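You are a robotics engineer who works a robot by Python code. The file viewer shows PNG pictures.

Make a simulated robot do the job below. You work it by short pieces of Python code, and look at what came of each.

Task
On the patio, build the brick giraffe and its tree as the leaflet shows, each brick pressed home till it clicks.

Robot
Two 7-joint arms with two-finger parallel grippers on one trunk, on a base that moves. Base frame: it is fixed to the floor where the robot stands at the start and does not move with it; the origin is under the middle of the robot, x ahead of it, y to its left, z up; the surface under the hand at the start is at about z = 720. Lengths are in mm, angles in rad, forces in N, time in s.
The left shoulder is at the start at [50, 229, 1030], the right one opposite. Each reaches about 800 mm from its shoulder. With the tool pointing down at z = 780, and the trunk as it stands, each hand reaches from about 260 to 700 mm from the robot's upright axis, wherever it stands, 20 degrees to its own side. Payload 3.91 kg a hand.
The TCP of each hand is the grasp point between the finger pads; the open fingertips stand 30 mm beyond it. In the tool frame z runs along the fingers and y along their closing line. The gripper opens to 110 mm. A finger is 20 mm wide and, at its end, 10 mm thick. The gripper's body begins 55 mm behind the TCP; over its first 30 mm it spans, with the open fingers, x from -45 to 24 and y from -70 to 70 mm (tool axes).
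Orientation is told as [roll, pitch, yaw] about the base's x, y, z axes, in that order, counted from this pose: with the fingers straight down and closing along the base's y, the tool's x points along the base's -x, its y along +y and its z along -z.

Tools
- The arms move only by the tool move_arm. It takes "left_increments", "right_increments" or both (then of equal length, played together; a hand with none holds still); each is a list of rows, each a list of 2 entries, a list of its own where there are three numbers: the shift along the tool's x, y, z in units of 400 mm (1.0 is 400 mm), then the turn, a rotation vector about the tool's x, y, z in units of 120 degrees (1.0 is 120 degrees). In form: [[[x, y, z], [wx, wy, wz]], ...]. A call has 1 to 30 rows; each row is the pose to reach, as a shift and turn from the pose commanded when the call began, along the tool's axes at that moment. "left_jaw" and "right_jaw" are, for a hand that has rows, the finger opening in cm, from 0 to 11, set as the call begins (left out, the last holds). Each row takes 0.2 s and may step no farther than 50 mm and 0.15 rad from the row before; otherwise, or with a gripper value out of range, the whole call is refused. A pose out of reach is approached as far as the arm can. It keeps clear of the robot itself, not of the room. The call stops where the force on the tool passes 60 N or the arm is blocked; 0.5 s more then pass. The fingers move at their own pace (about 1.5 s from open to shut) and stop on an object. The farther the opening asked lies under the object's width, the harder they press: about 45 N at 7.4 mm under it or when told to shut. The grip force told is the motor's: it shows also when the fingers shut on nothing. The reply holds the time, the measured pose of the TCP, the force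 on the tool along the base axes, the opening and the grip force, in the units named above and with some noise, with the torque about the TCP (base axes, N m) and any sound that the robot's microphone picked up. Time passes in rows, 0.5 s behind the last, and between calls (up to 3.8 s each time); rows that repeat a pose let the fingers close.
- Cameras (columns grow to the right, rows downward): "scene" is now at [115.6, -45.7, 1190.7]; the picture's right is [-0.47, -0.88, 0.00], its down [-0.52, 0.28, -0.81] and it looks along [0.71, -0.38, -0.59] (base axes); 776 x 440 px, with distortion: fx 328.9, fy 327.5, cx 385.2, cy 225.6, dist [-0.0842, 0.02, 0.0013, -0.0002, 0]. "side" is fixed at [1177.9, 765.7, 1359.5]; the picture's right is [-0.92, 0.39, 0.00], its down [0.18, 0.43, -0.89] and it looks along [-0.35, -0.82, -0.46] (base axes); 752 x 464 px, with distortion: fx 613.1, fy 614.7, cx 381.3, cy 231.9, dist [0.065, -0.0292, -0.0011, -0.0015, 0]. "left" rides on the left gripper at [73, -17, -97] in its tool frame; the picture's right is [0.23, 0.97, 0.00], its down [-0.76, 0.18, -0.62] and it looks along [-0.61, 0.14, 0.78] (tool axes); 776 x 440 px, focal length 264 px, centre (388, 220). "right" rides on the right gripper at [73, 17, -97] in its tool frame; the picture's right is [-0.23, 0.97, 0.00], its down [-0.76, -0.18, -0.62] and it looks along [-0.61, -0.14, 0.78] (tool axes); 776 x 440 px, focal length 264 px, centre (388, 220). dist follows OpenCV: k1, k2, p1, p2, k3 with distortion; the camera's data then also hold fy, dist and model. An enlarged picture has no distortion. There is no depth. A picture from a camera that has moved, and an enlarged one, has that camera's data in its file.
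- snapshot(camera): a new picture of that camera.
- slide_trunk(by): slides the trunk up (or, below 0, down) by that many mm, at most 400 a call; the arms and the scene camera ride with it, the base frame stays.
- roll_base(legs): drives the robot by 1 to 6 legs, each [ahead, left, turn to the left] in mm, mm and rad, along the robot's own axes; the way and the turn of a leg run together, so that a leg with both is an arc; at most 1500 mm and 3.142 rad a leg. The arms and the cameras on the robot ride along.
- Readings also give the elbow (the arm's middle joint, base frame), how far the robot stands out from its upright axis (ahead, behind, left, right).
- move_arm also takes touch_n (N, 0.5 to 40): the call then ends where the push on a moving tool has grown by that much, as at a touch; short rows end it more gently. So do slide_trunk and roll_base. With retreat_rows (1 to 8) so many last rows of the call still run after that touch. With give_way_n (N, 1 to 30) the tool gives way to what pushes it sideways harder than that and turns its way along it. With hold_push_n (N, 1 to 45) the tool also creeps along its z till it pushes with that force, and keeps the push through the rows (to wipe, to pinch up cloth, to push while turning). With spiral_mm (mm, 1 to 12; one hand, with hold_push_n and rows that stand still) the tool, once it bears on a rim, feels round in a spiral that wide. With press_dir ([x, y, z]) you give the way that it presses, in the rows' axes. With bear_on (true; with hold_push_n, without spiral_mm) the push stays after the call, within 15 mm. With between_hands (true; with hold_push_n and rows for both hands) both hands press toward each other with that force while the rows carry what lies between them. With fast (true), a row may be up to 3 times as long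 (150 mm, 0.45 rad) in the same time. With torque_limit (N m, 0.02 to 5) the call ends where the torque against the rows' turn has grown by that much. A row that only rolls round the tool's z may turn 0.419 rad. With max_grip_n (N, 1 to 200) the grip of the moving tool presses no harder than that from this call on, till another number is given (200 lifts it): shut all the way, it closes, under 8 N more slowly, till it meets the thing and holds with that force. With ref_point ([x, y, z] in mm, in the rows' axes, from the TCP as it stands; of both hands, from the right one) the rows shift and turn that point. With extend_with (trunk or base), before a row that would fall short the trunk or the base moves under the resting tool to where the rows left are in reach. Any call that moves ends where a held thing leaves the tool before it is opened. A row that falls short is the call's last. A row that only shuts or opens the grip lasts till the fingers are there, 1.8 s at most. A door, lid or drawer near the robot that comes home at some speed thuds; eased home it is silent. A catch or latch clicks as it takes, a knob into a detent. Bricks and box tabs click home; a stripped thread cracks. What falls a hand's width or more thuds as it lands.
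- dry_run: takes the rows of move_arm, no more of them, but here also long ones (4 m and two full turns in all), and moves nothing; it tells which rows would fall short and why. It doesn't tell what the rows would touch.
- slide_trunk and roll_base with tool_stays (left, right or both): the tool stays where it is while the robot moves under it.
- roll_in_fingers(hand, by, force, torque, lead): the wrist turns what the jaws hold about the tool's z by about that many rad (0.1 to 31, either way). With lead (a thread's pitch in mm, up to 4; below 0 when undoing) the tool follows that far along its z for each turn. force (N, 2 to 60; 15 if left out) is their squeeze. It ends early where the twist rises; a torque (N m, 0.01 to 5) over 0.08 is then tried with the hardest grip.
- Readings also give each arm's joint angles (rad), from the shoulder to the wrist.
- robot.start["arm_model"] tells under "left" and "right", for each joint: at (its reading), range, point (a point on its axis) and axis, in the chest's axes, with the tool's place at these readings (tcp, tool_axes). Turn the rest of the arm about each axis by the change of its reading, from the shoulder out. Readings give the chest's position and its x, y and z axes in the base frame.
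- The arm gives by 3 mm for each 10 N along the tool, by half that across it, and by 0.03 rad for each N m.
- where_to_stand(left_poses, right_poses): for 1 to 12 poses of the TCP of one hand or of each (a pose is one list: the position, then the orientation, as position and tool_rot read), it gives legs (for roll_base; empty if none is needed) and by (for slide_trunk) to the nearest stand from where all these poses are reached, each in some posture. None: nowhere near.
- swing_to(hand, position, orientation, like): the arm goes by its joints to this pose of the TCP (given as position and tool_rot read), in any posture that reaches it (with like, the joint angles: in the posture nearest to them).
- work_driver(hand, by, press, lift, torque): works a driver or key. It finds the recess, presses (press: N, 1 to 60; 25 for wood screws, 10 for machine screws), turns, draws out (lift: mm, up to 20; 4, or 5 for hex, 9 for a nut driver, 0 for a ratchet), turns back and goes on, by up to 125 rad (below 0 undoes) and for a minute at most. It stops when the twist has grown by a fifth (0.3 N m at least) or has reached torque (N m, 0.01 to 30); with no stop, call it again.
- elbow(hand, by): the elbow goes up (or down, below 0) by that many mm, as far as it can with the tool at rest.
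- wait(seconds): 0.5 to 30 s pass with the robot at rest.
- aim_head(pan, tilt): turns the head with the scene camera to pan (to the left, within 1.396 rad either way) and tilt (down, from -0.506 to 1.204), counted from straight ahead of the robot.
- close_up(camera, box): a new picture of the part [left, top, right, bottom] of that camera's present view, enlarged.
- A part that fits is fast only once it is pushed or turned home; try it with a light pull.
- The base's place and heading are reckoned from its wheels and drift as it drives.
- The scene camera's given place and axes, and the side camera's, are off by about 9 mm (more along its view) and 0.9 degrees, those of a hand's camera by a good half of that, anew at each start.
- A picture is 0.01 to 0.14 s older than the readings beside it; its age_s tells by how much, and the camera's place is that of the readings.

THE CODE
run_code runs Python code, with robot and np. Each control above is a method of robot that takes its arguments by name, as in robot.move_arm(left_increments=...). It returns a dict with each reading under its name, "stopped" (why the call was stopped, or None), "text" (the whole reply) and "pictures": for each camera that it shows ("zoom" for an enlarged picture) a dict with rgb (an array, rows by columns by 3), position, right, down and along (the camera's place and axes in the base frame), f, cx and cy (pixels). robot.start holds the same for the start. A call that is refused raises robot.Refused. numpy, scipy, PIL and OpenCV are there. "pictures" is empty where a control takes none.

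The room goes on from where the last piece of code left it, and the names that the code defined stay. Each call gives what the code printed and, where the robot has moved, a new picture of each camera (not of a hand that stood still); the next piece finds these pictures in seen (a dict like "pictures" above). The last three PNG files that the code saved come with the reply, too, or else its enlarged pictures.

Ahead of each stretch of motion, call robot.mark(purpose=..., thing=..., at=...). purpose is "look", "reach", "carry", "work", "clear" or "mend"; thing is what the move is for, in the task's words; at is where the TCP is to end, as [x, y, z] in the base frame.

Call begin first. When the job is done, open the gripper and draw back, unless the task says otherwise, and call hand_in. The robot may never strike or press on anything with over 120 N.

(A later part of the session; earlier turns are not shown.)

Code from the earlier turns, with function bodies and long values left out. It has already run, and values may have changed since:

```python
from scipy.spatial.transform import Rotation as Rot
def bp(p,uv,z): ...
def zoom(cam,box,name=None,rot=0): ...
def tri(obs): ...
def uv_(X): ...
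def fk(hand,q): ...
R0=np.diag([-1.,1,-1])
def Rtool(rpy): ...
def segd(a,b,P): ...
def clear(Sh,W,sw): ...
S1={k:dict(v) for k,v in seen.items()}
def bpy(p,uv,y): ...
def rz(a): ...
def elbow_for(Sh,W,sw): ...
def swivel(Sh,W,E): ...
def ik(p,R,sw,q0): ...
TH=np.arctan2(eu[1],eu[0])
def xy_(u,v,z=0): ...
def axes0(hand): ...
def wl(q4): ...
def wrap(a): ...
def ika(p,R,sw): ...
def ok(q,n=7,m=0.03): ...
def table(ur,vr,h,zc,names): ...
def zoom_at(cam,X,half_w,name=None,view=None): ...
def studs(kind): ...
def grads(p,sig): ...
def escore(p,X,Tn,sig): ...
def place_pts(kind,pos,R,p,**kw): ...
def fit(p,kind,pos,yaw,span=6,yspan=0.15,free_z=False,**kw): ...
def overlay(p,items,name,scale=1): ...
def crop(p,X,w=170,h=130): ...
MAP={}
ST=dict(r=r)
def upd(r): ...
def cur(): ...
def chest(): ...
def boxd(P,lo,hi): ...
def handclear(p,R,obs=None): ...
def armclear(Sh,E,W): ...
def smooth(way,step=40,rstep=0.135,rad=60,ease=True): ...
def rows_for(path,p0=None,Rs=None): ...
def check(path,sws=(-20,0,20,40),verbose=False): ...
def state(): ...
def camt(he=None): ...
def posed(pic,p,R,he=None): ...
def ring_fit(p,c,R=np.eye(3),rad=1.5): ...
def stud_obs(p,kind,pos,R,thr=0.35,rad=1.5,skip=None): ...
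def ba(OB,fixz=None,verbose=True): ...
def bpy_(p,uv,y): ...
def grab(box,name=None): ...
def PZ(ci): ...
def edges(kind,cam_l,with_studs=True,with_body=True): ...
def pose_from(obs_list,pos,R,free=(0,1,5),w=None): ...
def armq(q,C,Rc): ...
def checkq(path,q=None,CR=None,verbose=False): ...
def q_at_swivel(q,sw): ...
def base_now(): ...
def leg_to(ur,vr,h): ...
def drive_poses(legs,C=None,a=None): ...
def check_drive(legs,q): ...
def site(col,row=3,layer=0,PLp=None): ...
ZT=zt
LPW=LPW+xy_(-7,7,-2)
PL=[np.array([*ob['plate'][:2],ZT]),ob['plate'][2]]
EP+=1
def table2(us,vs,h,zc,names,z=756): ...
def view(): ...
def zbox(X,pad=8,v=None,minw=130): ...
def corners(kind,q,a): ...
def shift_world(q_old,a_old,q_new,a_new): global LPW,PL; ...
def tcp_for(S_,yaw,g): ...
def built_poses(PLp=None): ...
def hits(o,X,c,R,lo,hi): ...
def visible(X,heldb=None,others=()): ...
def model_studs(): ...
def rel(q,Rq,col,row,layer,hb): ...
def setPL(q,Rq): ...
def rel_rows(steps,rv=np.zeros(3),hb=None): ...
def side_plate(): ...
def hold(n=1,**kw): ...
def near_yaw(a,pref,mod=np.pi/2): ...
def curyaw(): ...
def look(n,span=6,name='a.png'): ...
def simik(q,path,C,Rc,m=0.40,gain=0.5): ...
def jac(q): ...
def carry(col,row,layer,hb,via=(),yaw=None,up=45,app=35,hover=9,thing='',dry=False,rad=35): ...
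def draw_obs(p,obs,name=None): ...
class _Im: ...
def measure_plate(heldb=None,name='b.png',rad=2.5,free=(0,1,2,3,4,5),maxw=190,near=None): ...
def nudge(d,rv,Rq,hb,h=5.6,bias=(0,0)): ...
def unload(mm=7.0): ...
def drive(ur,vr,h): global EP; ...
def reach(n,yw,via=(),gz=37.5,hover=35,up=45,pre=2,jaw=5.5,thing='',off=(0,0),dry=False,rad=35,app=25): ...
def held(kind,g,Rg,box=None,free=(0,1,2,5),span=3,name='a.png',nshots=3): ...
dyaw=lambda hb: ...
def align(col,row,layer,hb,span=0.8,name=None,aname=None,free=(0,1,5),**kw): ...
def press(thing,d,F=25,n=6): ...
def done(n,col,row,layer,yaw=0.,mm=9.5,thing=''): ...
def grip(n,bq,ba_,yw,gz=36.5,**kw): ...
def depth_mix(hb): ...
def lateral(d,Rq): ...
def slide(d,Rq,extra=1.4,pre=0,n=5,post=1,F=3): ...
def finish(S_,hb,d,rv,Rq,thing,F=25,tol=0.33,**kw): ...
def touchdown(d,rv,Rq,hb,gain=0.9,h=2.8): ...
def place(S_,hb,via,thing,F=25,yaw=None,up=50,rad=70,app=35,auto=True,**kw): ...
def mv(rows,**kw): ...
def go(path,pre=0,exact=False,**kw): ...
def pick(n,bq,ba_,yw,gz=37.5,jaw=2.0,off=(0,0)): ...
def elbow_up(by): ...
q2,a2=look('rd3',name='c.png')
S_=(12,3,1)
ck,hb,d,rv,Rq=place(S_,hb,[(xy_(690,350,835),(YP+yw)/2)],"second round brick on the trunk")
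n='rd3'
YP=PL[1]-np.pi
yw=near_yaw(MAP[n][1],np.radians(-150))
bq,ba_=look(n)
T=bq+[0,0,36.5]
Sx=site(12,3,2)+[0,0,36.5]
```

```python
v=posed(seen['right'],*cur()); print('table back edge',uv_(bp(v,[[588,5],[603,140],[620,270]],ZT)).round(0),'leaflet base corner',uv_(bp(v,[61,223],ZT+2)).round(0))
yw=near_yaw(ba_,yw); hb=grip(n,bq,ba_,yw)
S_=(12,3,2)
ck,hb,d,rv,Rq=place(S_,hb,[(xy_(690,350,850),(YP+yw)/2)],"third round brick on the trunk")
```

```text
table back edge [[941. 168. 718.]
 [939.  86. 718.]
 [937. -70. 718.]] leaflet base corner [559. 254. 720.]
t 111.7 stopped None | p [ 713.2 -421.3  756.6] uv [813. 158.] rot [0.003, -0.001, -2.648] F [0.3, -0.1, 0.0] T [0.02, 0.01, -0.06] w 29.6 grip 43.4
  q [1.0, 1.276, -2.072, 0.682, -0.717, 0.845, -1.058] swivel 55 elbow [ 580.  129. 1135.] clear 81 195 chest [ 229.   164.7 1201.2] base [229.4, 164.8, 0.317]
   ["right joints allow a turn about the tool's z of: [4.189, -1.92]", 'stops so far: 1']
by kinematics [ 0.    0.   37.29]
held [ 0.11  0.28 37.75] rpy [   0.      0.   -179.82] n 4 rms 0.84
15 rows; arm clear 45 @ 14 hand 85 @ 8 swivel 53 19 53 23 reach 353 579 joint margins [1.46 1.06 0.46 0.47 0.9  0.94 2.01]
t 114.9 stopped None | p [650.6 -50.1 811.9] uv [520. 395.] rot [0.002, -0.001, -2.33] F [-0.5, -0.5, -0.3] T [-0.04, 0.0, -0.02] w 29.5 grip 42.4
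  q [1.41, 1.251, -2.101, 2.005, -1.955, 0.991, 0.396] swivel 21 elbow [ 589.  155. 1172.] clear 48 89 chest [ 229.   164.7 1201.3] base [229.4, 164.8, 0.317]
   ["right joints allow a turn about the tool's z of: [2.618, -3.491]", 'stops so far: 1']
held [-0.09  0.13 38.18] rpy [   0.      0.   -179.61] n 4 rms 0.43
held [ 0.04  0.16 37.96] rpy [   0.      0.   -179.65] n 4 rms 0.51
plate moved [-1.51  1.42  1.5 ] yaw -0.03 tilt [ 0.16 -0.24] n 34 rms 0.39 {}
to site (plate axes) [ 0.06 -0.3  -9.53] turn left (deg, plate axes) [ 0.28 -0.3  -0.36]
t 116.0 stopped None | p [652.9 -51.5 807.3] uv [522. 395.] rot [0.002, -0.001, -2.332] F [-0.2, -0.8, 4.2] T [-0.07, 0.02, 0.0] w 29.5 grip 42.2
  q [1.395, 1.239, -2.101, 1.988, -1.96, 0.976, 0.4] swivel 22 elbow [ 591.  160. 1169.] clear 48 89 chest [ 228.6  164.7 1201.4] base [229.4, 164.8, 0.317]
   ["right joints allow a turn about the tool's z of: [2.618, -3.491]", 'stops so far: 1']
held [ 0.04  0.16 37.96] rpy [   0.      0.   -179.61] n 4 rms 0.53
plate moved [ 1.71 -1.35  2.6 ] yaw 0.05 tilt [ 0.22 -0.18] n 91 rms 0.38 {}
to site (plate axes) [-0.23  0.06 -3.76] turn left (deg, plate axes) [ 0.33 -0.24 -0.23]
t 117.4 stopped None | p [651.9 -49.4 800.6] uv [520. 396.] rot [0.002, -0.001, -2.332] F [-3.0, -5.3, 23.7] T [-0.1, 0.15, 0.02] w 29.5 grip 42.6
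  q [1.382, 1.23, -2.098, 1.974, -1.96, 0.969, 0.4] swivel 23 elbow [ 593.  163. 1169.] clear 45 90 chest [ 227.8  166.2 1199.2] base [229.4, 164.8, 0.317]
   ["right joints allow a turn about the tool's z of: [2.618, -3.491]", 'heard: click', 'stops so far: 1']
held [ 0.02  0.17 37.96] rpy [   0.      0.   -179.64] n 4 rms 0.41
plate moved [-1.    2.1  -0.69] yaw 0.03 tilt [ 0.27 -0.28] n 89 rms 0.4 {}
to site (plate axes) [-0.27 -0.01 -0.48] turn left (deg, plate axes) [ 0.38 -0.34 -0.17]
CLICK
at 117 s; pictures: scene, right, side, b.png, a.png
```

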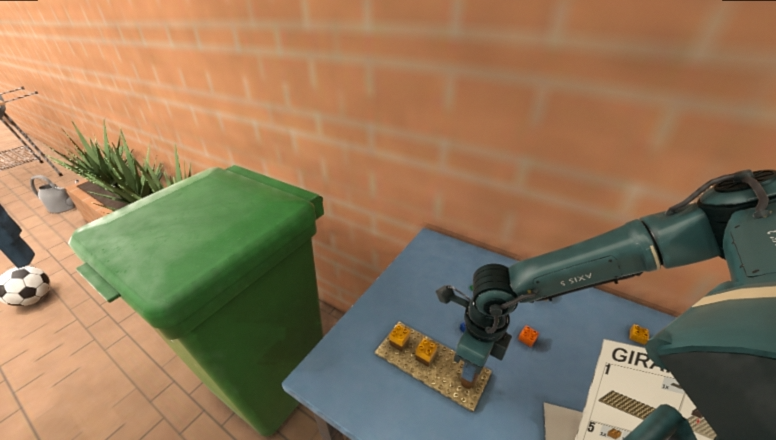

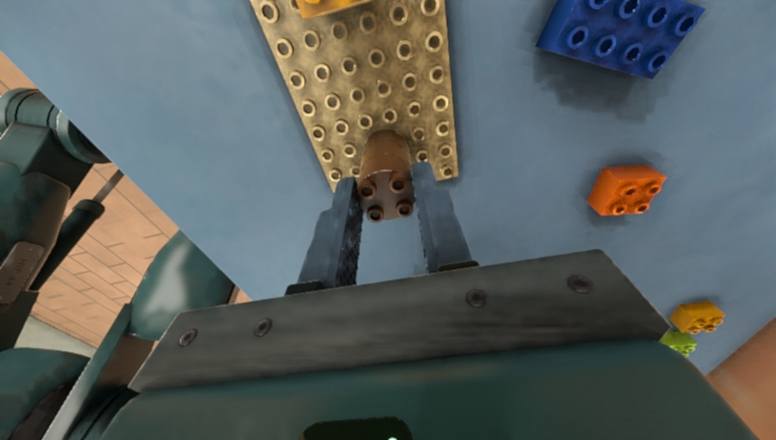

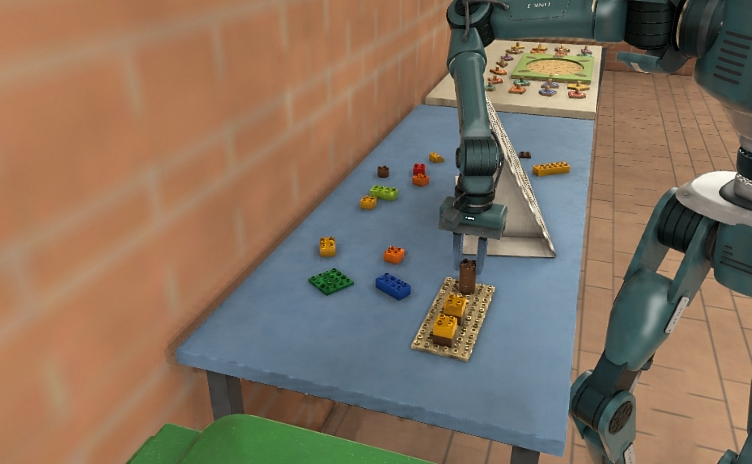

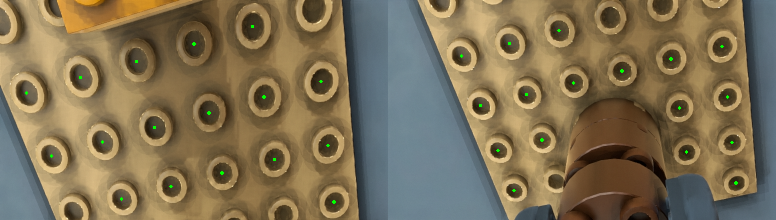

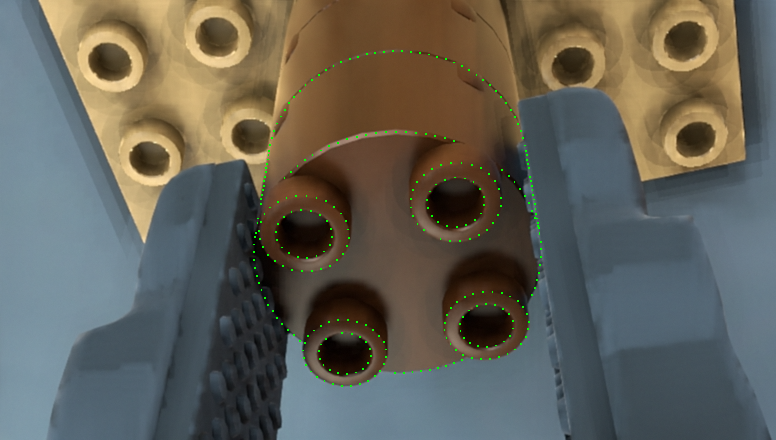

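```python
def handclear(p,R,obs=None):
    O=LPW if obs is None else obs; L=(O-p)@R
    return min(boxd(L,[-12,-60,-55],[12,60,40]),boxd(L,[-45,-75,-135],[35,75,-55]),boxd(L,[40,-8,-132],[105,42,-82]),segd(p-135*R[:,2],p-190*R[:,2],O)-52)
def wallclear(p,R): return 940-max(uv_(p+R@np.array(c))[0] for c in ([-45,-75,-90],[-45,75,-90],[35,-75,-90],[35,75,-90],[105,-8,-100],[105,42,-100]))
print({m_:uv_(MAP[m_][0])[:2].round(0).tolist() for m_ in MAP})
qn=np.array(ST['r']['right_joint angles']); p0,_=cur(); y0=curyaw()
Q=checkq(smooth([(p0,y0),(p0+[0,0,60],y0),(xy_(530,380,1075),y0)]),verbose=True)
n='y26'; T=MAP[n][0]+[0,0,36.5]; yw=near_yaw(MAP[n][1],-np.pi,np.pi)
for ur,vr,h in ((42,120,25),(42,60,25),(45,30,35),(42,100,15)):
    legs=[leg_to(ur,vr,h)]; CR=check_drive(legs,Q[-1]); _,_,_,t,R=armq(Q[-1],*CR)
    QQ=checkq(smooth([(t,y0+legs[0][2]),(xy_(410,-285,1020),yw),(T+[0,0,60],yw),(T,yw)],rad=80),Q[-1],CR); print('   q',QQ[-1])
    QQ=checkq(smooth([(T,yw),(T+[0,0,60],yw),(xy_(410,-285,1000),yw),(t,y0+legs[0][2])],rad=80),QQ[-1],CR); print('   q',QQ[-1])
```

```text
{'blue': [656.0, 429.0], 'green': [778.0, 441.0], 'or1': [690.0, 315.0], 'y23': [833.0, 330.0], 'rd3': [813.0, 158.0], 'y4': [825.0, 94.0], 'lime': [808.0, 27.0], 'rd4': [854.0, -109.0], 'or2': [743.0, -87.0], 'red': [766.0, -157.0], 'slope': [743.0, -265.0], 'or3': [651.0, -260.0], 'brpl': [506.0, -378.0], 'y26': [424.0, -274.0], 'y5': [555.0, -289.0]}
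9 rows; arm clear 53 @ 0 hand 92 @ 1 swivel 21 -5 21 -5 reach 303 359 joint margins [1.02 1.06 0.48 0.28 0.93 0.27 2.62]
 arm [53, 72, 93, 115, 138, 147, 150, 153, 155] 
 hand [93, 92, 96, 95, 98, 113, 120, 123, 126] 
 sw [21, 17, 13, 9, 6, 2, -2, -4, -5]
drive: arm 154 hand 46 thigh gap 67 end [  41.999  119.994 1199.2  ] 24.999999999999993 tcp [ 486.345  -64.776 1074.106] shoulder [ 184.094  -66.42  1199.2  ]
14 rows; arm clear 128 @ 13 hand 36 @ 13 swivel -6 -11 43 43 reach 288 406 joint margins [1.02 0.31 0.08 0.22 0.94 0.22 2.76]
   q [ 1.483  1.759 -2.443  1.819 -1.883  0.648  0.032]
14 rows; arm clear 137 @ 0 hand 44 @ 0 swivel 40 -7 40 -7 reach 287 395 joint margins [1.51 0.35 0.26 0.22 0.99 0.24 2.76]
   q [ 1.461  1.493 -1.216  2.213 -1.429  1.772  0.245]
drive: arm 154 hand 46 thigh gap 63 end [  41.999   59.992 1199.2  ] 24.999999999999993 tcp [ 486.345 -124.778 1074.106] shoulder [ 184.094 -126.422 1199.2  ]
13 rows; arm clear 128 @ 12 hand 36 @ 12 swivel -6 -10 43 43 reach 273 379 joint margins [1.02 0.4  0.17 0.17 0.81 0.23 2.64]
   q [ 1.308  1.628 -2.301  1.934 -2.051  0.663  0.361]
12 rows; arm clear 137 @ 0 hand 44 @ 0 swivel 39 -7 39 -7 reach 273 366 joint margins [1.44 0.44 0.35 0.16 0.84 0.24 2.69]
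   q [ 1.529  1.495 -1.286  2.213 -1.426  1.766  0.245]
drive: arm 154 hand 46 thigh gap 65 end [  45.      29.995 1199.2  ] 35.00000000000001 tcp [ 514.679  -74.808 1074.106] shoulder [ 217.306 -128.912 1199.2  ]
14 rows; arm clear 128 @ 13 hand 36 @ 13 swivel -6 -11 41 41 reach 244 358 joint margins [ 1.01  0.13 -0.03  0.06  0.68  0.21  2.59]
   q [ 1.59   1.903 -2.598  2.021 -2.184  0.708  0.409]
14 rows; arm clear 137 @ 0 hand 44 @ 0 swivel 41 -8 41 -8 reach 242 345 joint margins [1.52 0.18 0.13 0.05 0.71 0.22 2.6 ]
   q [ 1.276  1.486 -1.023  2.213 -1.436  1.789  0.248]
drive: arm 154 hand 46 thigh gap 63 end [  41.999   99.989 1199.2  ] 15.000000000000012 tcp [ 447.509 -159.134 1074.106] shoulder [ 149.565 -108.267 1199.2  ]
12 rows; arm clear 128 @ 11 hand 36 @ 11 swivel -6 -7 37 37 reach 304 409 joint margins [1.02 0.66 0.31 0.28 0.97 0.27 2.8 ]
   q [ 1.313  1.464 -2.212  1.807 -1.895  0.718  0.15 ]
12 rows; arm clear 136 @ 0 hand 43 @ 0 swivel 34 -6 34 -6 reach 303 398 joint margins [1.22 0.68 0.39 0.28 0.97 0.26 2.76]
   q [ 1.747  1.498 -1.513  2.213 -1.419  1.75   0.242]
at 117 s; pictures: none, as the robot has not moved
```

```python
def pre_drive_pose(X,yaw,ur,vr,h):
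    """where the hand must be now so that the drive brings it to X"""
    C,a=base_now(); C2=xy_(ur,vr,C[2]); a2=TH+np.radians(h)
    return C+rz(a-a2)@(np.array(X)-C2),yaw+a-a2
B1=(30,100,15)
Xp,yp=pre_drive_pose(xy_(420,-275,1070),yw,*B1); print(uv_(Xp),np.degrees(yp))
lift=smooth([(p0,y0),(p0+[0,0,70],y0),(xy_(570,370,1040),yp),(Xp,yp)],rad=70); Q=checkq(lift,verbose=True); print(Q[-1])
legs=[leg_to(*B1)]; CR=check_drive(legs,Q[-1]); _,_,_,t,R=armq(Q[-1],*CR)
QQ=checkq(smooth([(t,yw),(T+[0,0,60],yw),(T,yw)],rad=80),Q[-1],CR,True); print(QQ[-1])
```

```text
[ 600.912  287.098 1070.   ] -141.4027699304905
10 rows; arm clear 53 @ 0 hand 59 @ 9 swivel 21 -11 21 -11 reach 321 358 joint margins [1.07 0.75 0.48 0.35 0.93 0.18 2.62]
 arm [53, 74, 96, 119, 142, 143, 140, 133, 131, 132] 
 hand [93, 92, 96, 91, 96, 110, 99, 76, 62, 59] 
 sw [21, 17, 13, 9, 5, 0, -4, -8, -10, -11]
[ 1.862  1.812 -1.6    2.119 -1.495  1.824 -0.033]
drive: arm 136 hand 41 thigh gap 66 end [  29.998   99.989 1199.2  ] 15.000000000000012 tcp [ 419.744 -274.933 1069.076] shoulder [ 137.564 -108.267 1199.2  ]
10 rows; arm clear 128 @ 9 hand 36 @ 9 swivel -8 -8 37 37 reach 328 417 joint margins [1.16 0.73 0.36 0.37 1.01 0.25 2.88]
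 arm [290, 263, 239, 217, 198, 179, 160, 145, 134, 128] 
 hand [189, 162, 140, 122, 103, 87, 70, 52, 41, 36] 
 sw [-8, -4, 1, 6, 11, 17, 23, 30, 35, 37]
[ 1.31   1.44  -2.193  1.771 -1.856  0.725  0.121]
at 117 s; pictures: none, as the robot has not moved
```

```python
def drive(ur,vr,h):
    global EP
    legs=[leg_to(ur,vr,h)]; check_drive(legs,np.array(ST['r']['right_joint angles'])); a0=base_now()[1]
    upd(robot.roll_base(legs=legs)); EP+=1; ST['cR']=rz(base_now()[1]-a0)@ST['cR']; ST['cp']=cur()[0]
    if 'commanded pose is now' in ST['r']['text']: ST['cR']=cur()[1]
    state(); print('base',uv_(chest()[0]).round(0),round(np.degrees(base_now()[1]-TH),1))
done('rd3',*S_,thing="third round brick")
robot.mark(purpose="reach",thing="yellow 2x6 brick (giraffe's body, step 4), over the leaflet",at=T.tolist())
p0,_=cur(); lift=smooth([(p0,y0),(p0+[0,0,70],y0),(xy_(570,370,1040),yp),(Xp,yp)],rad=70)
go(lift,pre=2,right_jaw=5.5); state()
if cur()[0][2]>1060 and not ST['r']['stopped']: drive(*B1)
```

```text
unloaded: F [0.7, -0.2, -0.8] z 802.0
t 122.1 stopped None | p [ 642.2 -185.8 1071.1] uv [604. 287.] rot [0.007, 0.002, -2.467] F [-0.1, -0.2, 0.2] T [-0.01, 0.05, 0.05] w 54.7 grip 0.0
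  q [1.913, 1.81, -1.634, 2.119, -1.503, 1.84, -0.03] swivel -12 elbow [ 524.    9. 1181.] clear 130 61 chest [ 230.1  165.  1199.8] base [229.4, 164.8, 0.317]
   ["right joints allow a turn about the tool's z of: [2.967, -2.967]", 'stops so far: 1']
drive: arm 133 hand 44 thigh gap 64 end [  29.998   99.989 1199.8  ] 14.999999999999986 tcp [ 420.784 -275.087 1072.325] shoulder [ 137.564 -108.267 1199.8  ]
t 124.9 stopped None | p [ 116.5 -486.  1071.1] uv [ 410. -286.] rot [0.007, 0.001, 3.002] F [-0.5, -1.5, -1.0] T [0.0, -0.03, 0.0] w 54.7 grip 0.1
  q [1.911, 1.808, -1.634, 2.119, -1.503, 1.84, -0.028] swivel -11 elbow [ 153. -421. 1182.] clear 315 215 chest [  85.3   54.2 1198.6] base [87.1, 50.3, -0.483]
   ['stops so far: 1']
base [  28.   97. 1199.] 13.6
at 125 s; pictures: scene, right, left, side
```

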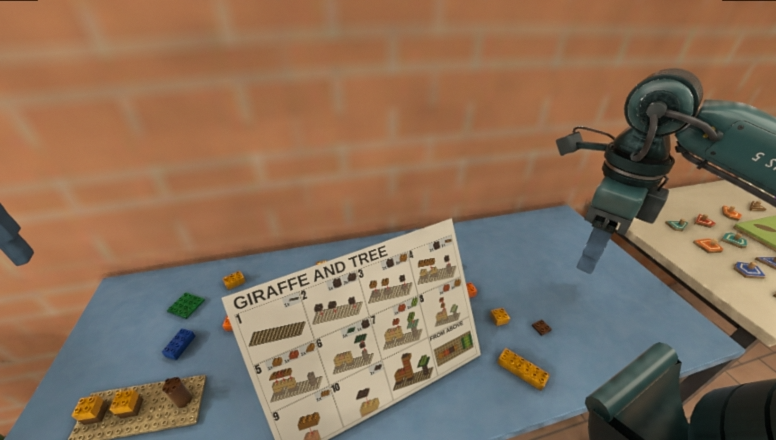

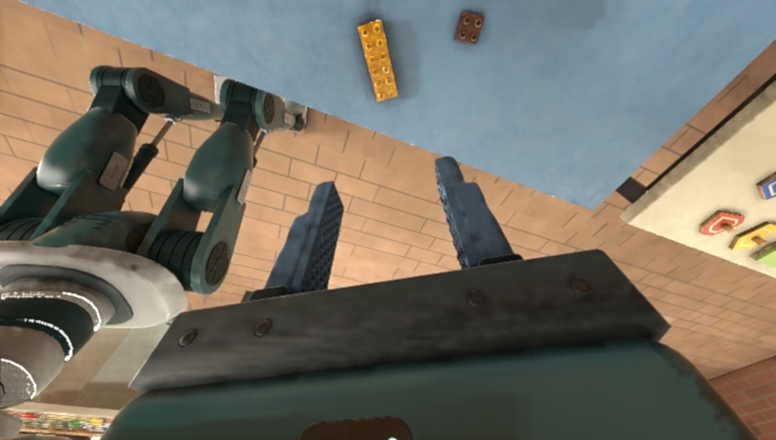

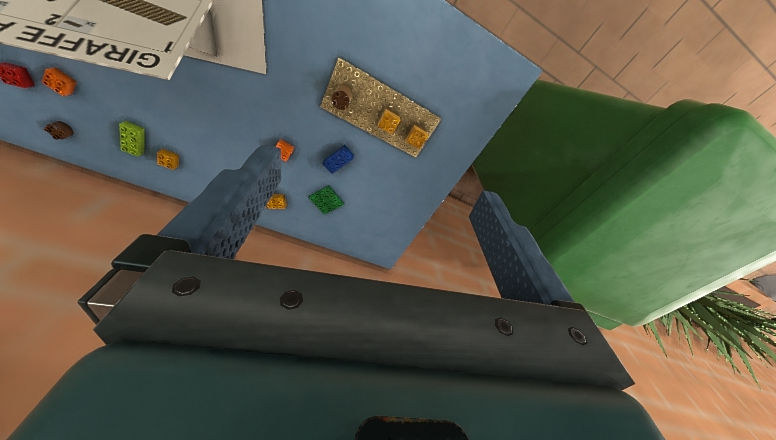

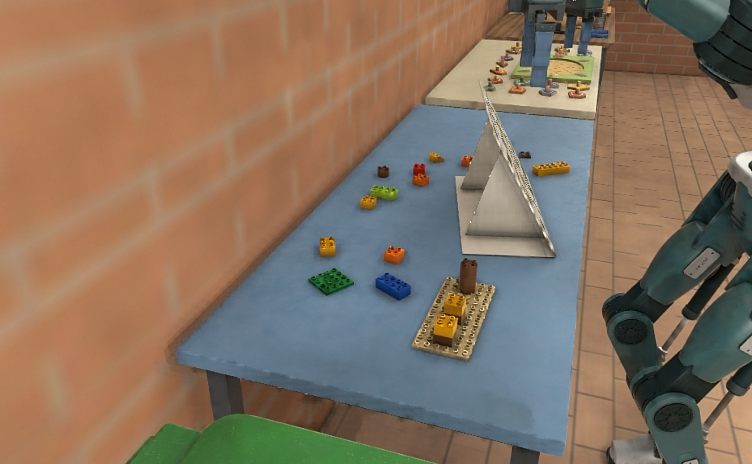

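```python
bq,ba_=look(n,span=15,name='c.png'); q2,a2=look('brpl',span=15,name='b.png')
dq=(bq-MAP[n][0])*[1,1,0]; print(dq)
MAP[n]=(np.r_[bq[:2],ZT],ba_); MAP['brpl']=(np.r_[q2[:2],ZT],a2)
yw=near_yaw(ba_,-np.pi,np.pi)
reach(n,yw,up=0,pre=0,thing="yellow 2x6 brick (giraffe's body, step 4)",app=120,rad=80)
bq,ba_=look(n)
```

```text
y26 off map [1.5 0.4 0.6] -0.1 score 0.78 n 12 rms 0.1
brpl off map [ 2.   2.4 -0.1] -0.6 score 0.73 n 4 rms 0.09
[1.462 0.448 0.   ]
10 rows; arm clear 127 @ 9 hand 35 @ 9 swivel -9 -9 35 35 reach 331 419 joint margins [1.11 0.76 0.36 0.38 1.02 0.24 2.87]
t 127.0 stopped None | p [ 133.8 -489.4  792.9] uv [ 425. -277.] rot [0.009, -0.003, 3.027] F [0.0, 0.3, 0.8] T [0.0, 0.0, 0.0] w 54.7 grip 0.0
  q [1.405, 1.499, -2.145, 1.854, -1.845, 0.874, 0.084] swivel 29 elbow [ 237. -404. 1179.] clear 146 53 chest [  86.4   54.3 1196.9] base [86.9, 50.3, -0.485]
   ["right joints allow a turn about the tool's z of: [2.793, -2.967]", 'stops so far: 1']
y26 off map [-1.9  0.1  0.6] -0.0 score 0.73 n 12 rms 0.18
at 127 s; pictures: scene, right, side, c.png, b.png, a.png
```

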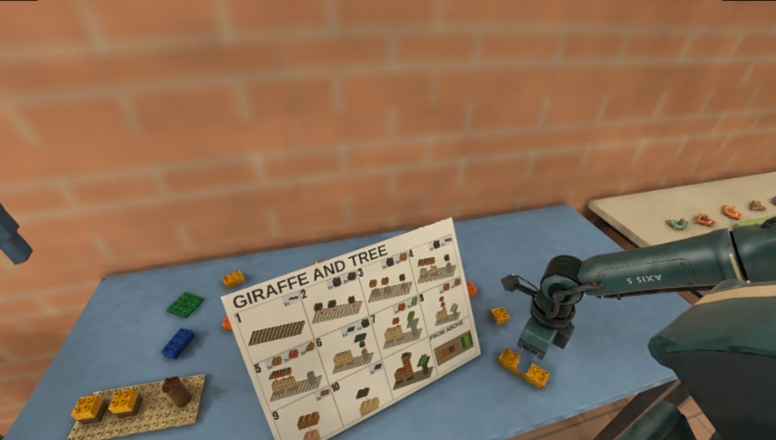

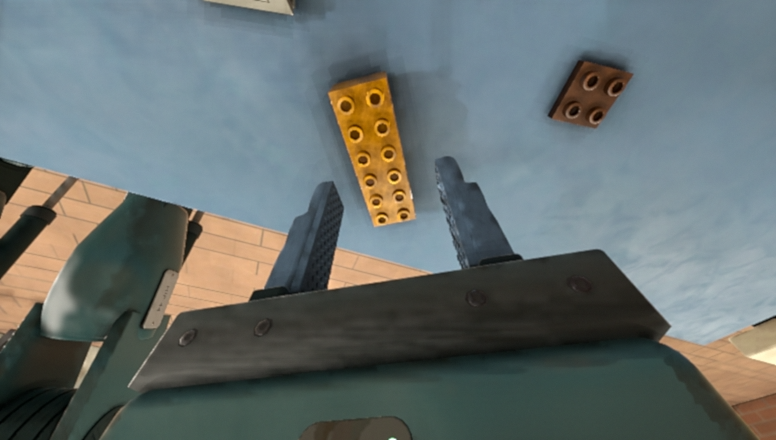

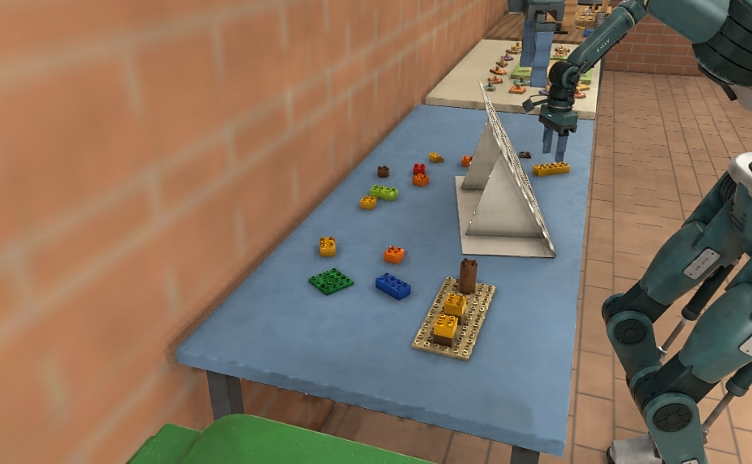

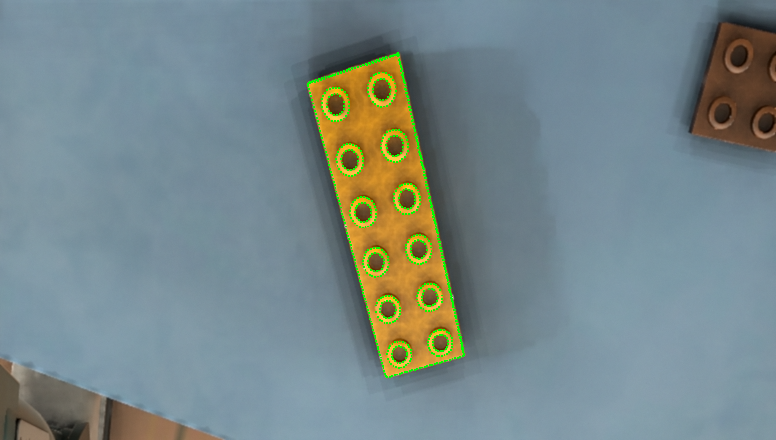

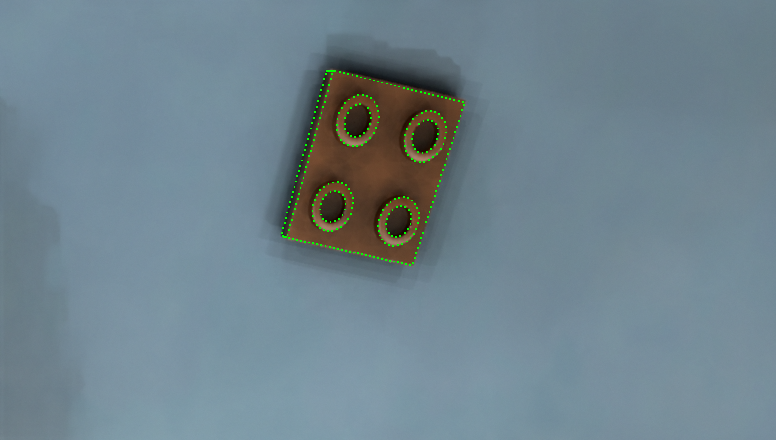

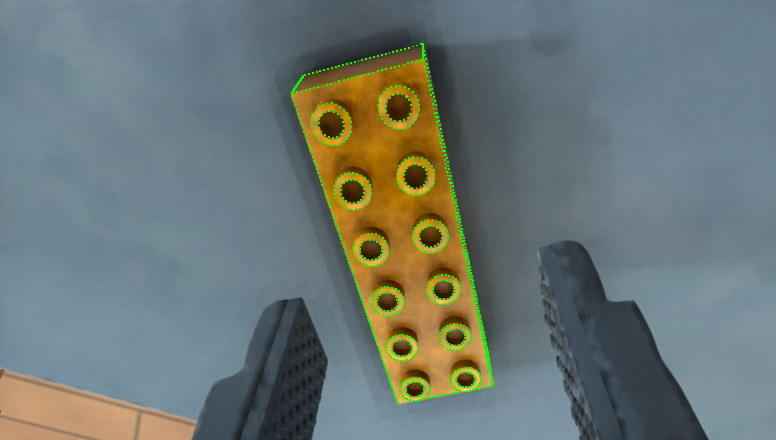

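```python
yw=near_yaw(ba_,yw,np.pi); hb=grip(n,bq,ba_,yw,gz=34.5)
g2,Rg2,_=held('b26',hb[1],hb[2],span=0.8,free=(0,1,2,3,4,5),name=None)
A_=(63,275,60); p0,_=cur(); y0=curyaw()
Xp,yp=pre_drive_pose(xy_(570,400,1070),PL[1]-np.pi,*A_); print(uv_(Xp),np.degrees(yp))
lift=smooth([(p0,y0),(p0+[0,0,200],y0),(Xp,yp)],rad=90); Q=checkq(lift,verbose=True)
legs=[leg_to(*A_)]; CR=check_drive(legs,Q[-1]); _,_,_,t,R=armq(Q[-1],*CR); Sx=site(4,3,2)+[0,0,35]; YP=PL[1]-np.pi
QQ=checkq(smooth([(t,YP),(Sx+[0,0,80],YP),(Sx,YP)],rad=80),Q[-1],CR,True); print(QQ[-1])
```

```text
t 128.8 stopped None | p [ 137.9 -482.8  753.9] uv [ 424. -269.] rot [0.009, -0.003, 3.027] F [0.0, 0.3, -0.2] T [0.01, 0.01, 0.04] w 30.4 grip 45.3
  q [1.311, 1.395, -2.175, 1.773, -1.876, 0.752, 0.155] swivel 35 elbow [ 266. -393. 1167.] clear 126 33 chest [  86.3   54.4 1196.9] base [86.9, 50.3, -0.485]
   ["right joints allow a turn about the tool's z of: [2.793, -3.142]", 'stops so far: 1']
by kinematics [ 0.    0.   34.71]
held [-1.95  0.3  35.21] rpy [  0.     0.   179.88] n 12 rms 0.24
held [-1.79  0.18 35.01] rpy [  0.34  -0.14 179.79] n 12 rms 0.24
[ 468.279 -183.434 1070.   ] -179.87916382852984
11 rows; arm clear 134 @ 0 hand 41 @ 0 swivel 32 -4 32 -4 reach 334 407 joint margins [1.12 0.86 0.41 0.4  1.01 0.28 2.87]
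 arm [134, 150, 165, 185, 198, 211, 222, 233, 245, 256, 261] 
 hand [41, 59, 74, 89, 104, 112, 118, 129, 129, 125, 123] 
 sw [32, 26, 20, 15, 9, 5, 1, -1, -3, -4, -4]
drive: arm 154 hand 42 thigh gap 64 end [  63.002  275.012 1196.9  ] 60.00000000000001 tcp [ 569.979  400.006 1069.999] shoulder [ 286.322  203.813 1196.9  ]
10 rows; arm clear 96 @ 9 hand 151 @ 0 swivel -2 -2 16 16 reach 351 450 joint margins [1.15 1.16 0.65 0.46 1.08 0.33 2.66]
 arm [156, 156, 155, 152, 147, 138, 126, 112, 102, 96] 
 hand [151, 163, 165, 175, 191, 207, 216, 221, 221, 221] 
 sw [-2, 1, 4, 6, 9, 10, 12, 14, 15, 16]
[ 1.327  0.869 -1.911  1.618 -1.777  1.059  0.339]
at 129 s; pictures: scene, right, side, a.png
```

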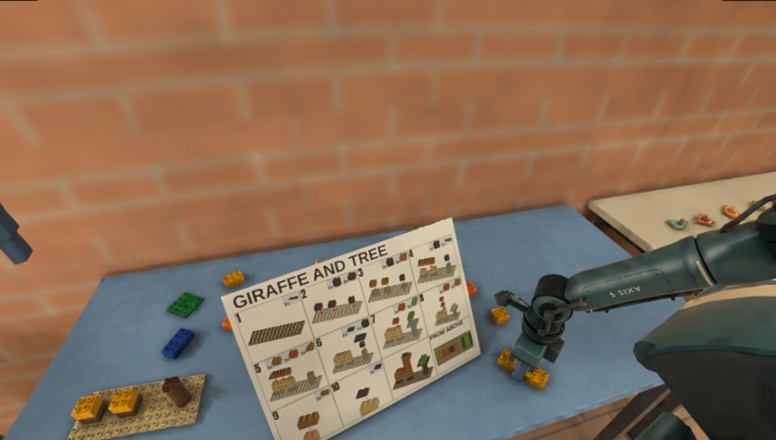

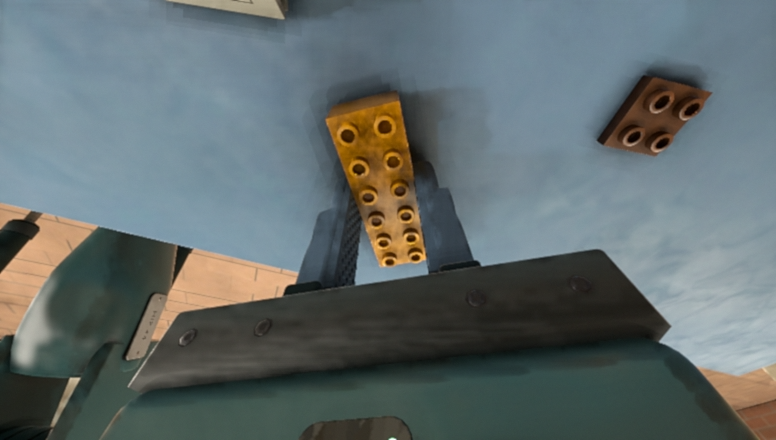

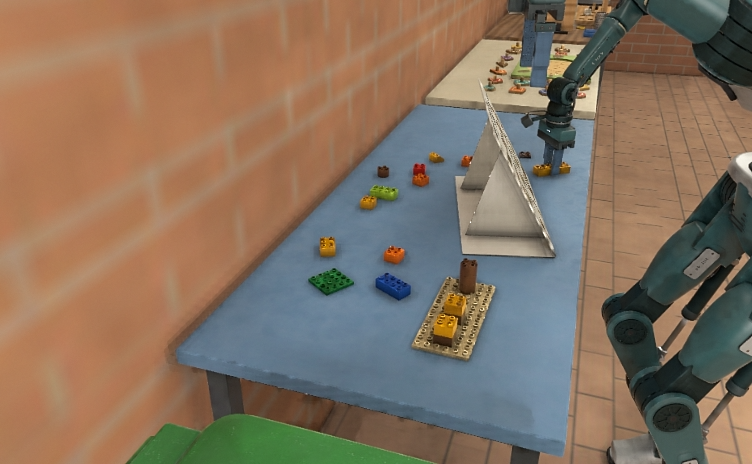

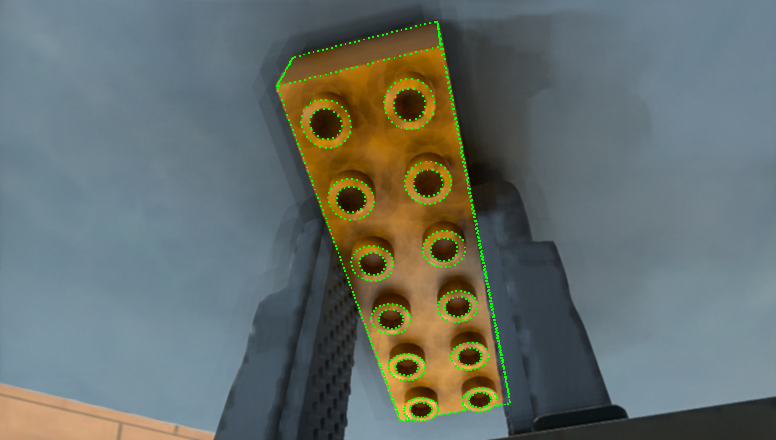

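```python
A_=(60,275,60)
print([(round(uv_(C)[0]),round(np.degrees(a-TH))) for C,a in drive_poses([leg_to(*A_)])][::2])
robot.mark(purpose="carry",thing="yellow 2x6 brick onto both legs, over the leaflet",at=Sx.tolist())
go(lift); state()
if cur()[0][2]>1060 and not ST['r']['stopped']: drive(*A_)
```

```text
[(33, 16), (42, 21), (50, 25), (56, 30), (61, 34), (64, 39), (66, 44), (66, 48), (65, 53), (62, 58)]
t 131.4 stopped None | p [ 229.6 -447.2 1069.2] uv [ 469. -182.] rot [0.01, -0.001, 3.141] F [0.0, 0.0, -0.3] T [0.02, 0.0, -0.01] w 30.4 grip 44.6
  q [1.7, 1.431, -1.511, 2.059, -1.473, 1.731, 0.15] swivel -4 elbow [ 262. -392. 1215.] clear 260 122 chest [  85.9   54.1 1202.2] base [86.9, 50.3, -0.485]
   ["right joints allow a turn about the tool's z of: [2.793, -3.142]", 'stops so far: 1']
drive: arm 153 hand 42 thigh gap 66 end [  60.002  275.012 1202.2  ] 59.99999999999999 tcp [ 565.623  401.545 1070.424] shoulder [ 283.322  203.813 1202.2  ]
t 134.2 stopped None | p [ 693.3  -65.3 1069.6] uv [562. 411.] rot [0.007, -0.003, -2.318] F [-0.1, -0.5, 0.4] T [-0.01, 0.02, 0.0] w 30.4 grip 45.3
  q [1.7, 1.433, -1.511, 2.061, -1.473, 1.73, 0.148] swivel -5 elbow [ 579.  117. 1212.] clear 156 155 chest [ 229.5  168.8 1202. ] base [226.3, 168.8, 0.339]
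   ['stops so far: 1']
base [  60.  279. 1202.] 60.9
at 134 s; pictures: scene, right, left, side
```

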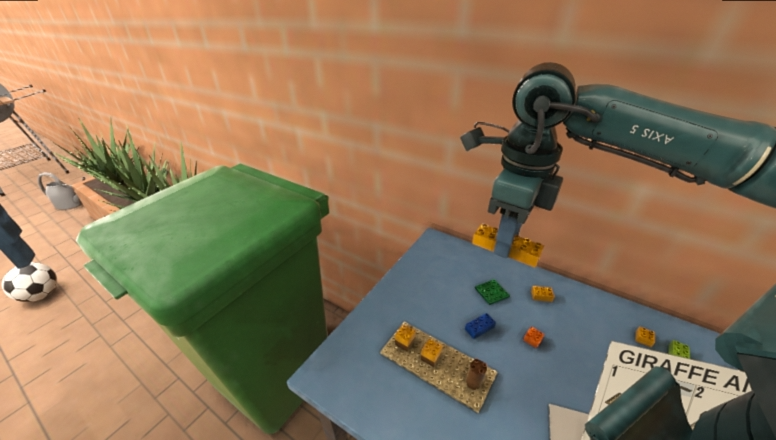

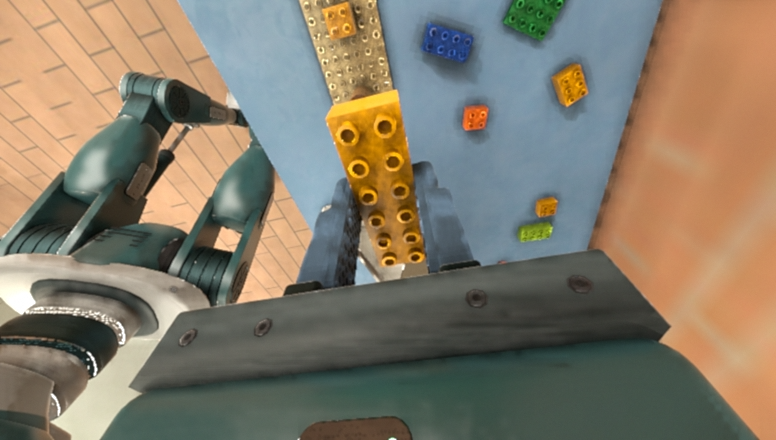

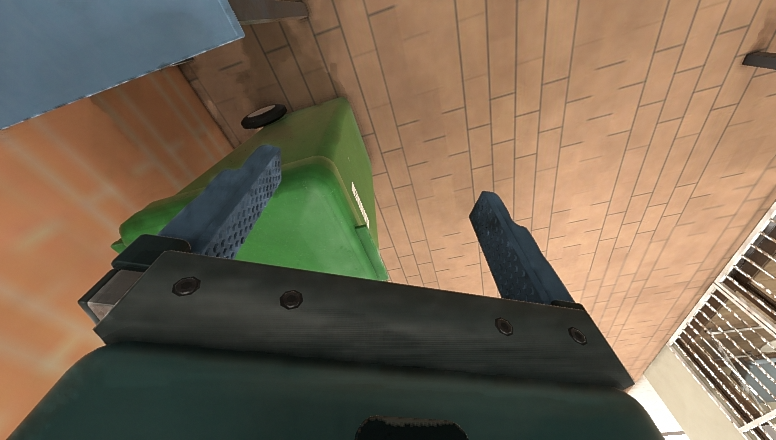

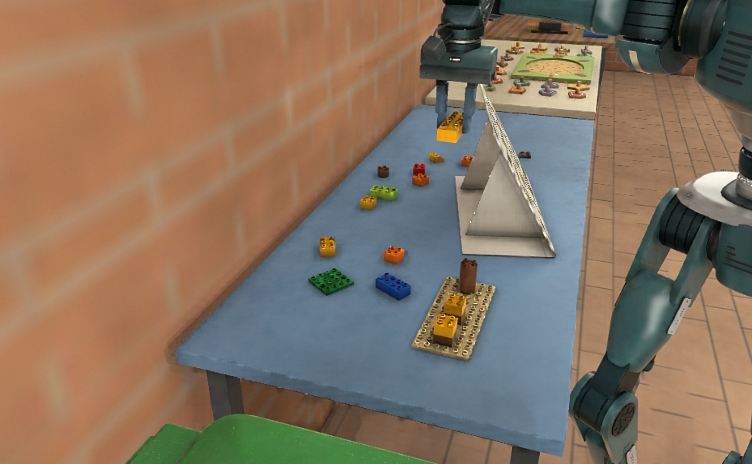

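```python
_mv0=mv
def mv(rows,**kw):
    r=_mv0(rows,**kw)
    if np.linalg.norm(r['right_force'])<2.5:
        e=Rot.from_matrix(cur()[1]@ST['cR'].T).as_rotvec(); ST['cR']=Rot.from_rotvec(0.2*e).as_matrix()@ST['cR']
    return r
ST['cR']=Rot.from_rotvec(0.7*Rot.from_matrix(cur()[1]@ST['cR'].T).as_rotvec()).as_matrix()@ST['cR']
def relocate(hb=None,via='or1'):
    if via:
        q2,a2=look(via,span=15,name=None if False else 'c.png'); dq=(q2-MAP[via][0])*[1,1,0]; PL0=[PL[0].copy(),PL[1]]; PL[0]=PL[0]+dq
    else: PL0=[PL[0].copy(),PL[1]]
    q,Rq,OL,pics=measure_plate(hb,name='b.png',rad=4,maxw=130); a=Rot.from_matrix(Rq).as_euler('xyz')[2]
    PL[0],PL[1]=PL0; shift_world(PL0[0],PL0[1],q,a); PL[0][2]=ZT
relocate(hb)
for m_ in ('or1','y23','y4','lime'):
    q2,a2=look(m_,span=6,name='c.png'); MAP[m_]=(np.r_[q2[:2],ZT],a2)
S_=(4,3,2)
ck,hb,d,rv,Rq=place(S_,hb,[],"yellow 2x6 brick on both legs",up=0,app=70,auto=False)
```

```text
or1 off map [ 1.   2.4 -0.4] 0.0 score 0.75 n 4 rms 0.16
plate moved [-1.72 -5.43  0.06] yaw 0.06 tilt [-0.05  0.05] n 48 rms 0.27 {4: (4, [0.0, 0.01])}
or1 off map [ 1.6  5.6 -0.2] -0.0 score 0.74 n 4 rms 0.22
y23 off map [-0.7  2.8 -0. ] 0.0 score 0.78 n 6 rms 0.19
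y4 off map [0.6 8.4 2.5] -0.2 score 0.75 n 4 rms 0.14
lime off map [0.7 6.4 0.1] 0.0 score 0.69 n 8 rms 0.19
11 rows; arm clear 85 @ 10 hand 163 @ 0 swivel -3 -3 12 12 reach 348 449 joint margins [1.29 1.15 0.78 0.45 1.03 0.33 2.68]
t 136.7 stopped None | p [739.8  39.7 809.1] uv [527. 521.] rot [0.001, -0.004, -2.328] F [-0.9, 0.0, 0.6] T [-0.01, -0.01, -0.01] w 30.4 grip 45.1
  q [1.201, 0.934, -1.73, 1.635, -1.841, 1.141, 0.3] swivel 10 elbow [ 584.  258. 1130.] clear 87 221 chest [ 228.6  169.3 1204.8] base [226.4, 169.0, 0.339]
   ["right joints allow a turn about the tool's z of: [2.793, -3.316]", 'stops so far: 1']
held [-1.83  0.27 35.26] rpy [  0.     0.   179.91] n 12 rms 0.3
held [-1.82  0.28 35.24] rpy [  0.    0.  179.9] n 12 rms 0.29
plate moved [-0.76 -0.67  0.76] yaw -0.09 tilt [ 0.03 -0.02] n 21 rms 0.34 {}
to site (plate axes) [ 1.05  1.37 -9.86] turn left (deg, plate axes) [ 0.09 -0.25  0.03]
at 137 s; pictures: scene, right, side, c.png, a.png, b.png
```

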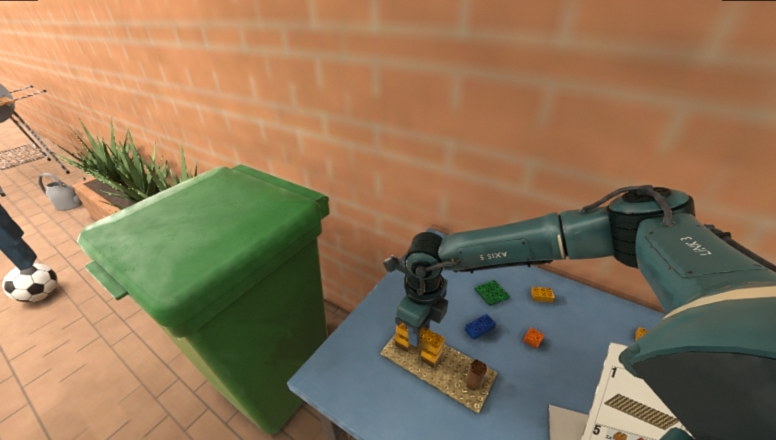

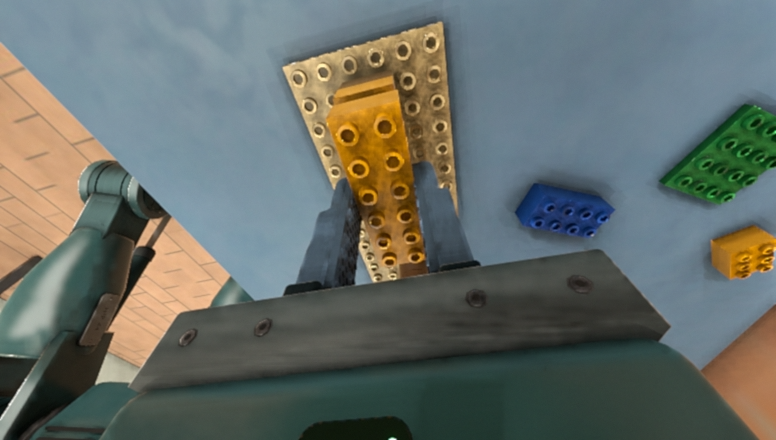

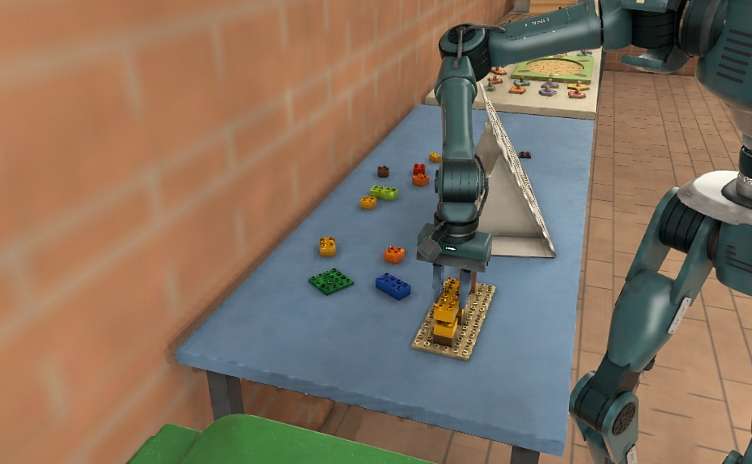

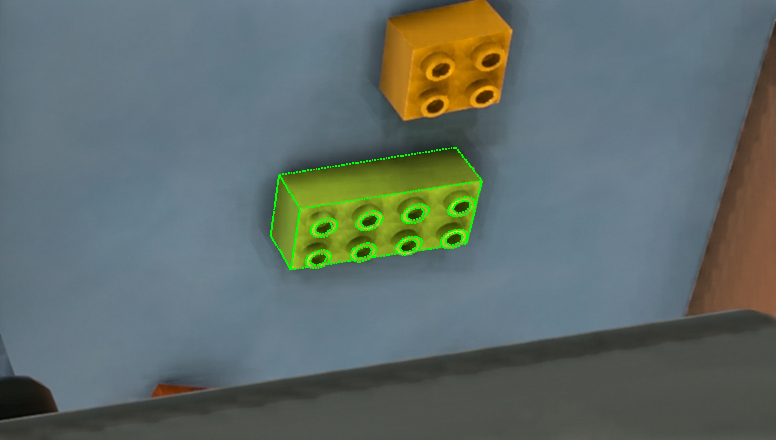

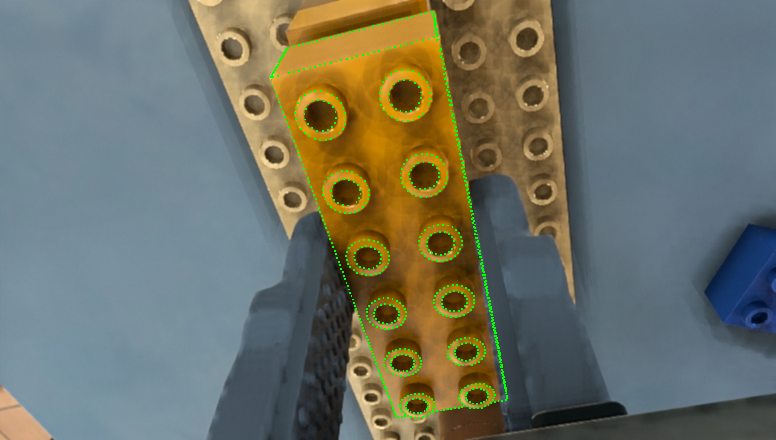

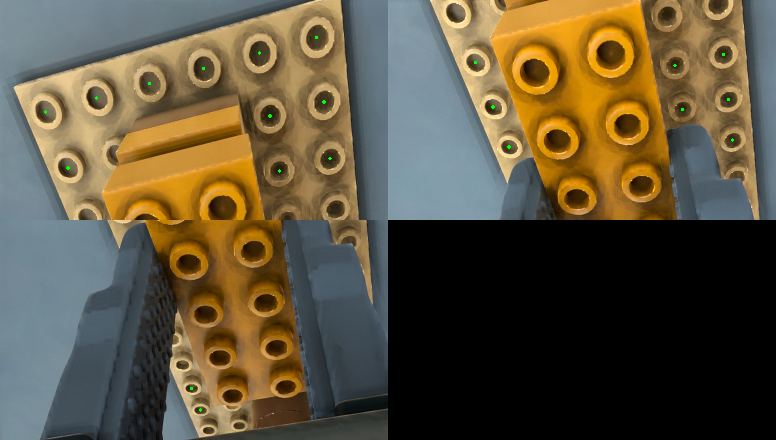

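```python
LPW=LPW+[0.7,5,0]
for m_ in ('blue','green','rd4','or2','red','slope','or3','brpl','y5'): MAP[m_]=(MAP[m_][0]+[0.7,4,0],MAP[m_][1])
touchdown(d,rv,Rq,hb); hb,d,rv,Rq=align(*S_,hb)
if lateral(d,Rq)<1.8: ck,hb,d,rv,Rq=finish(S_,hb,d,rv,Rq,"press the 2x6 home on both legs",F=30)
g2,Rg2,_=held('b26',hb[1],hb[2],span=0.8,free=(0,1,2,3,4,5),name=None)
zoom_at('side',site(4,3,2)+[0,-13,0],63,'c.png',S1['side'])
```

```text
t 137.7 stopped None | p [741.3  43.  803.2] uv [526. 524.] rot [0.002, -0.005, -2.328] F [-0.3, 0.3, 1.6] T [-0.03, 0.05, -0.03] w 30.4 grip 44.8
  q [1.19, 0.918, -1.73, 1.618, -1.845, 1.134, 0.302] swivel 10 elbow [ 581.  262. 1126.] clear 83 221 chest [ 228.4  169.4 1204.8] base [226.4, 169.0, 0.339]
   ["right joints allow a turn about the tool's z of: [2.793, -3.316]", 'stops so far: 1']
held [-1.82  0.28 35.24] rpy [  0.     0.   179.89] n 12 rms 0.33
plate moved [1.07 0.68 0.65] yaw 0.02 tilt [-0.03 -0.04] n 22 rms 0.41 {}
to site (plate axes) [-1.12 -0.01 -4.06] turn left (deg, plate axes) [ 0.09 -0.32  0.06]
t 139.1 stopped None | p [740.6  41.4 801.7] uv [526. 523.] rot [0.001, -0.002, -2.328] F [0.4, 1.1, 2.3] T [-0.01, 0.02, 0.0] w 30.4 grip 45.4
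  q [1.189, 0.925, -1.73, 1.623, -1.848, 1.127, 0.302] swivel 10 elbow [ 580.  262. 1127.] clear 84 219 chest [ 228.4  169.5 1204.8] base [226.4, 169.0, 0.339]
   ["right joints allow a turn about the tool's z of: [2.793, -3.316]", 'stops so far: 1']
held [-1.83  0.27 35.24] rpy [  0.     0.   179.87] n 12 rms 0.3
plate moved [ 0.19 -0.46 -0.15] yaw -0.06 tilt [-0.08 -0.08] n 21 rms 0.35 {}
to site (plate axes) [ 0.19  0.07 -3.32] turn left (deg, plate axes) [-0.03 -0.19  0.02]
t 140.5 stopped None | p [739.9  41.4 798.3] uv [526. 522.] rot [0.005, 0.0, -2.328] F [-5.9, -2.7, 31.6] T [-0.19, 0.14, 0.05] w 30.4 grip 45.1
  q [1.176, 0.916, -1.73, 1.606, -1.854, 1.121, 0.298] swivel 10 elbow [ 577.  261. 1122.] clear 78 218 chest [ 224.8  168.9 1205.3] base [226.4, 169.0, 0.339]
   ["right joints allow a turn about the tool's z of: [2.793, -3.316]", 'heard: click', 'stops so far: 1']
held [-1.78  0.24 35.24] rpy [  0.    0.  179.9] n 12 rms 0.33
plate moved [-0.6   0.   -0.06] yaw 0.02 tilt [ 0.11 -0.1 ] n 20 rms 0.4 {}
to site (plate axes) [ 0.13 -0.04  0.2 ] turn left (deg, plate axes) [ 0.39 -0.1  -0.  ]
CLICK
held [-1.52  0.24 34.84] rpy [  0.21  -0.15 179.84] n 12 rms 0.27
at 141 s; pictures: scene, right, side, a.png, c.png
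```

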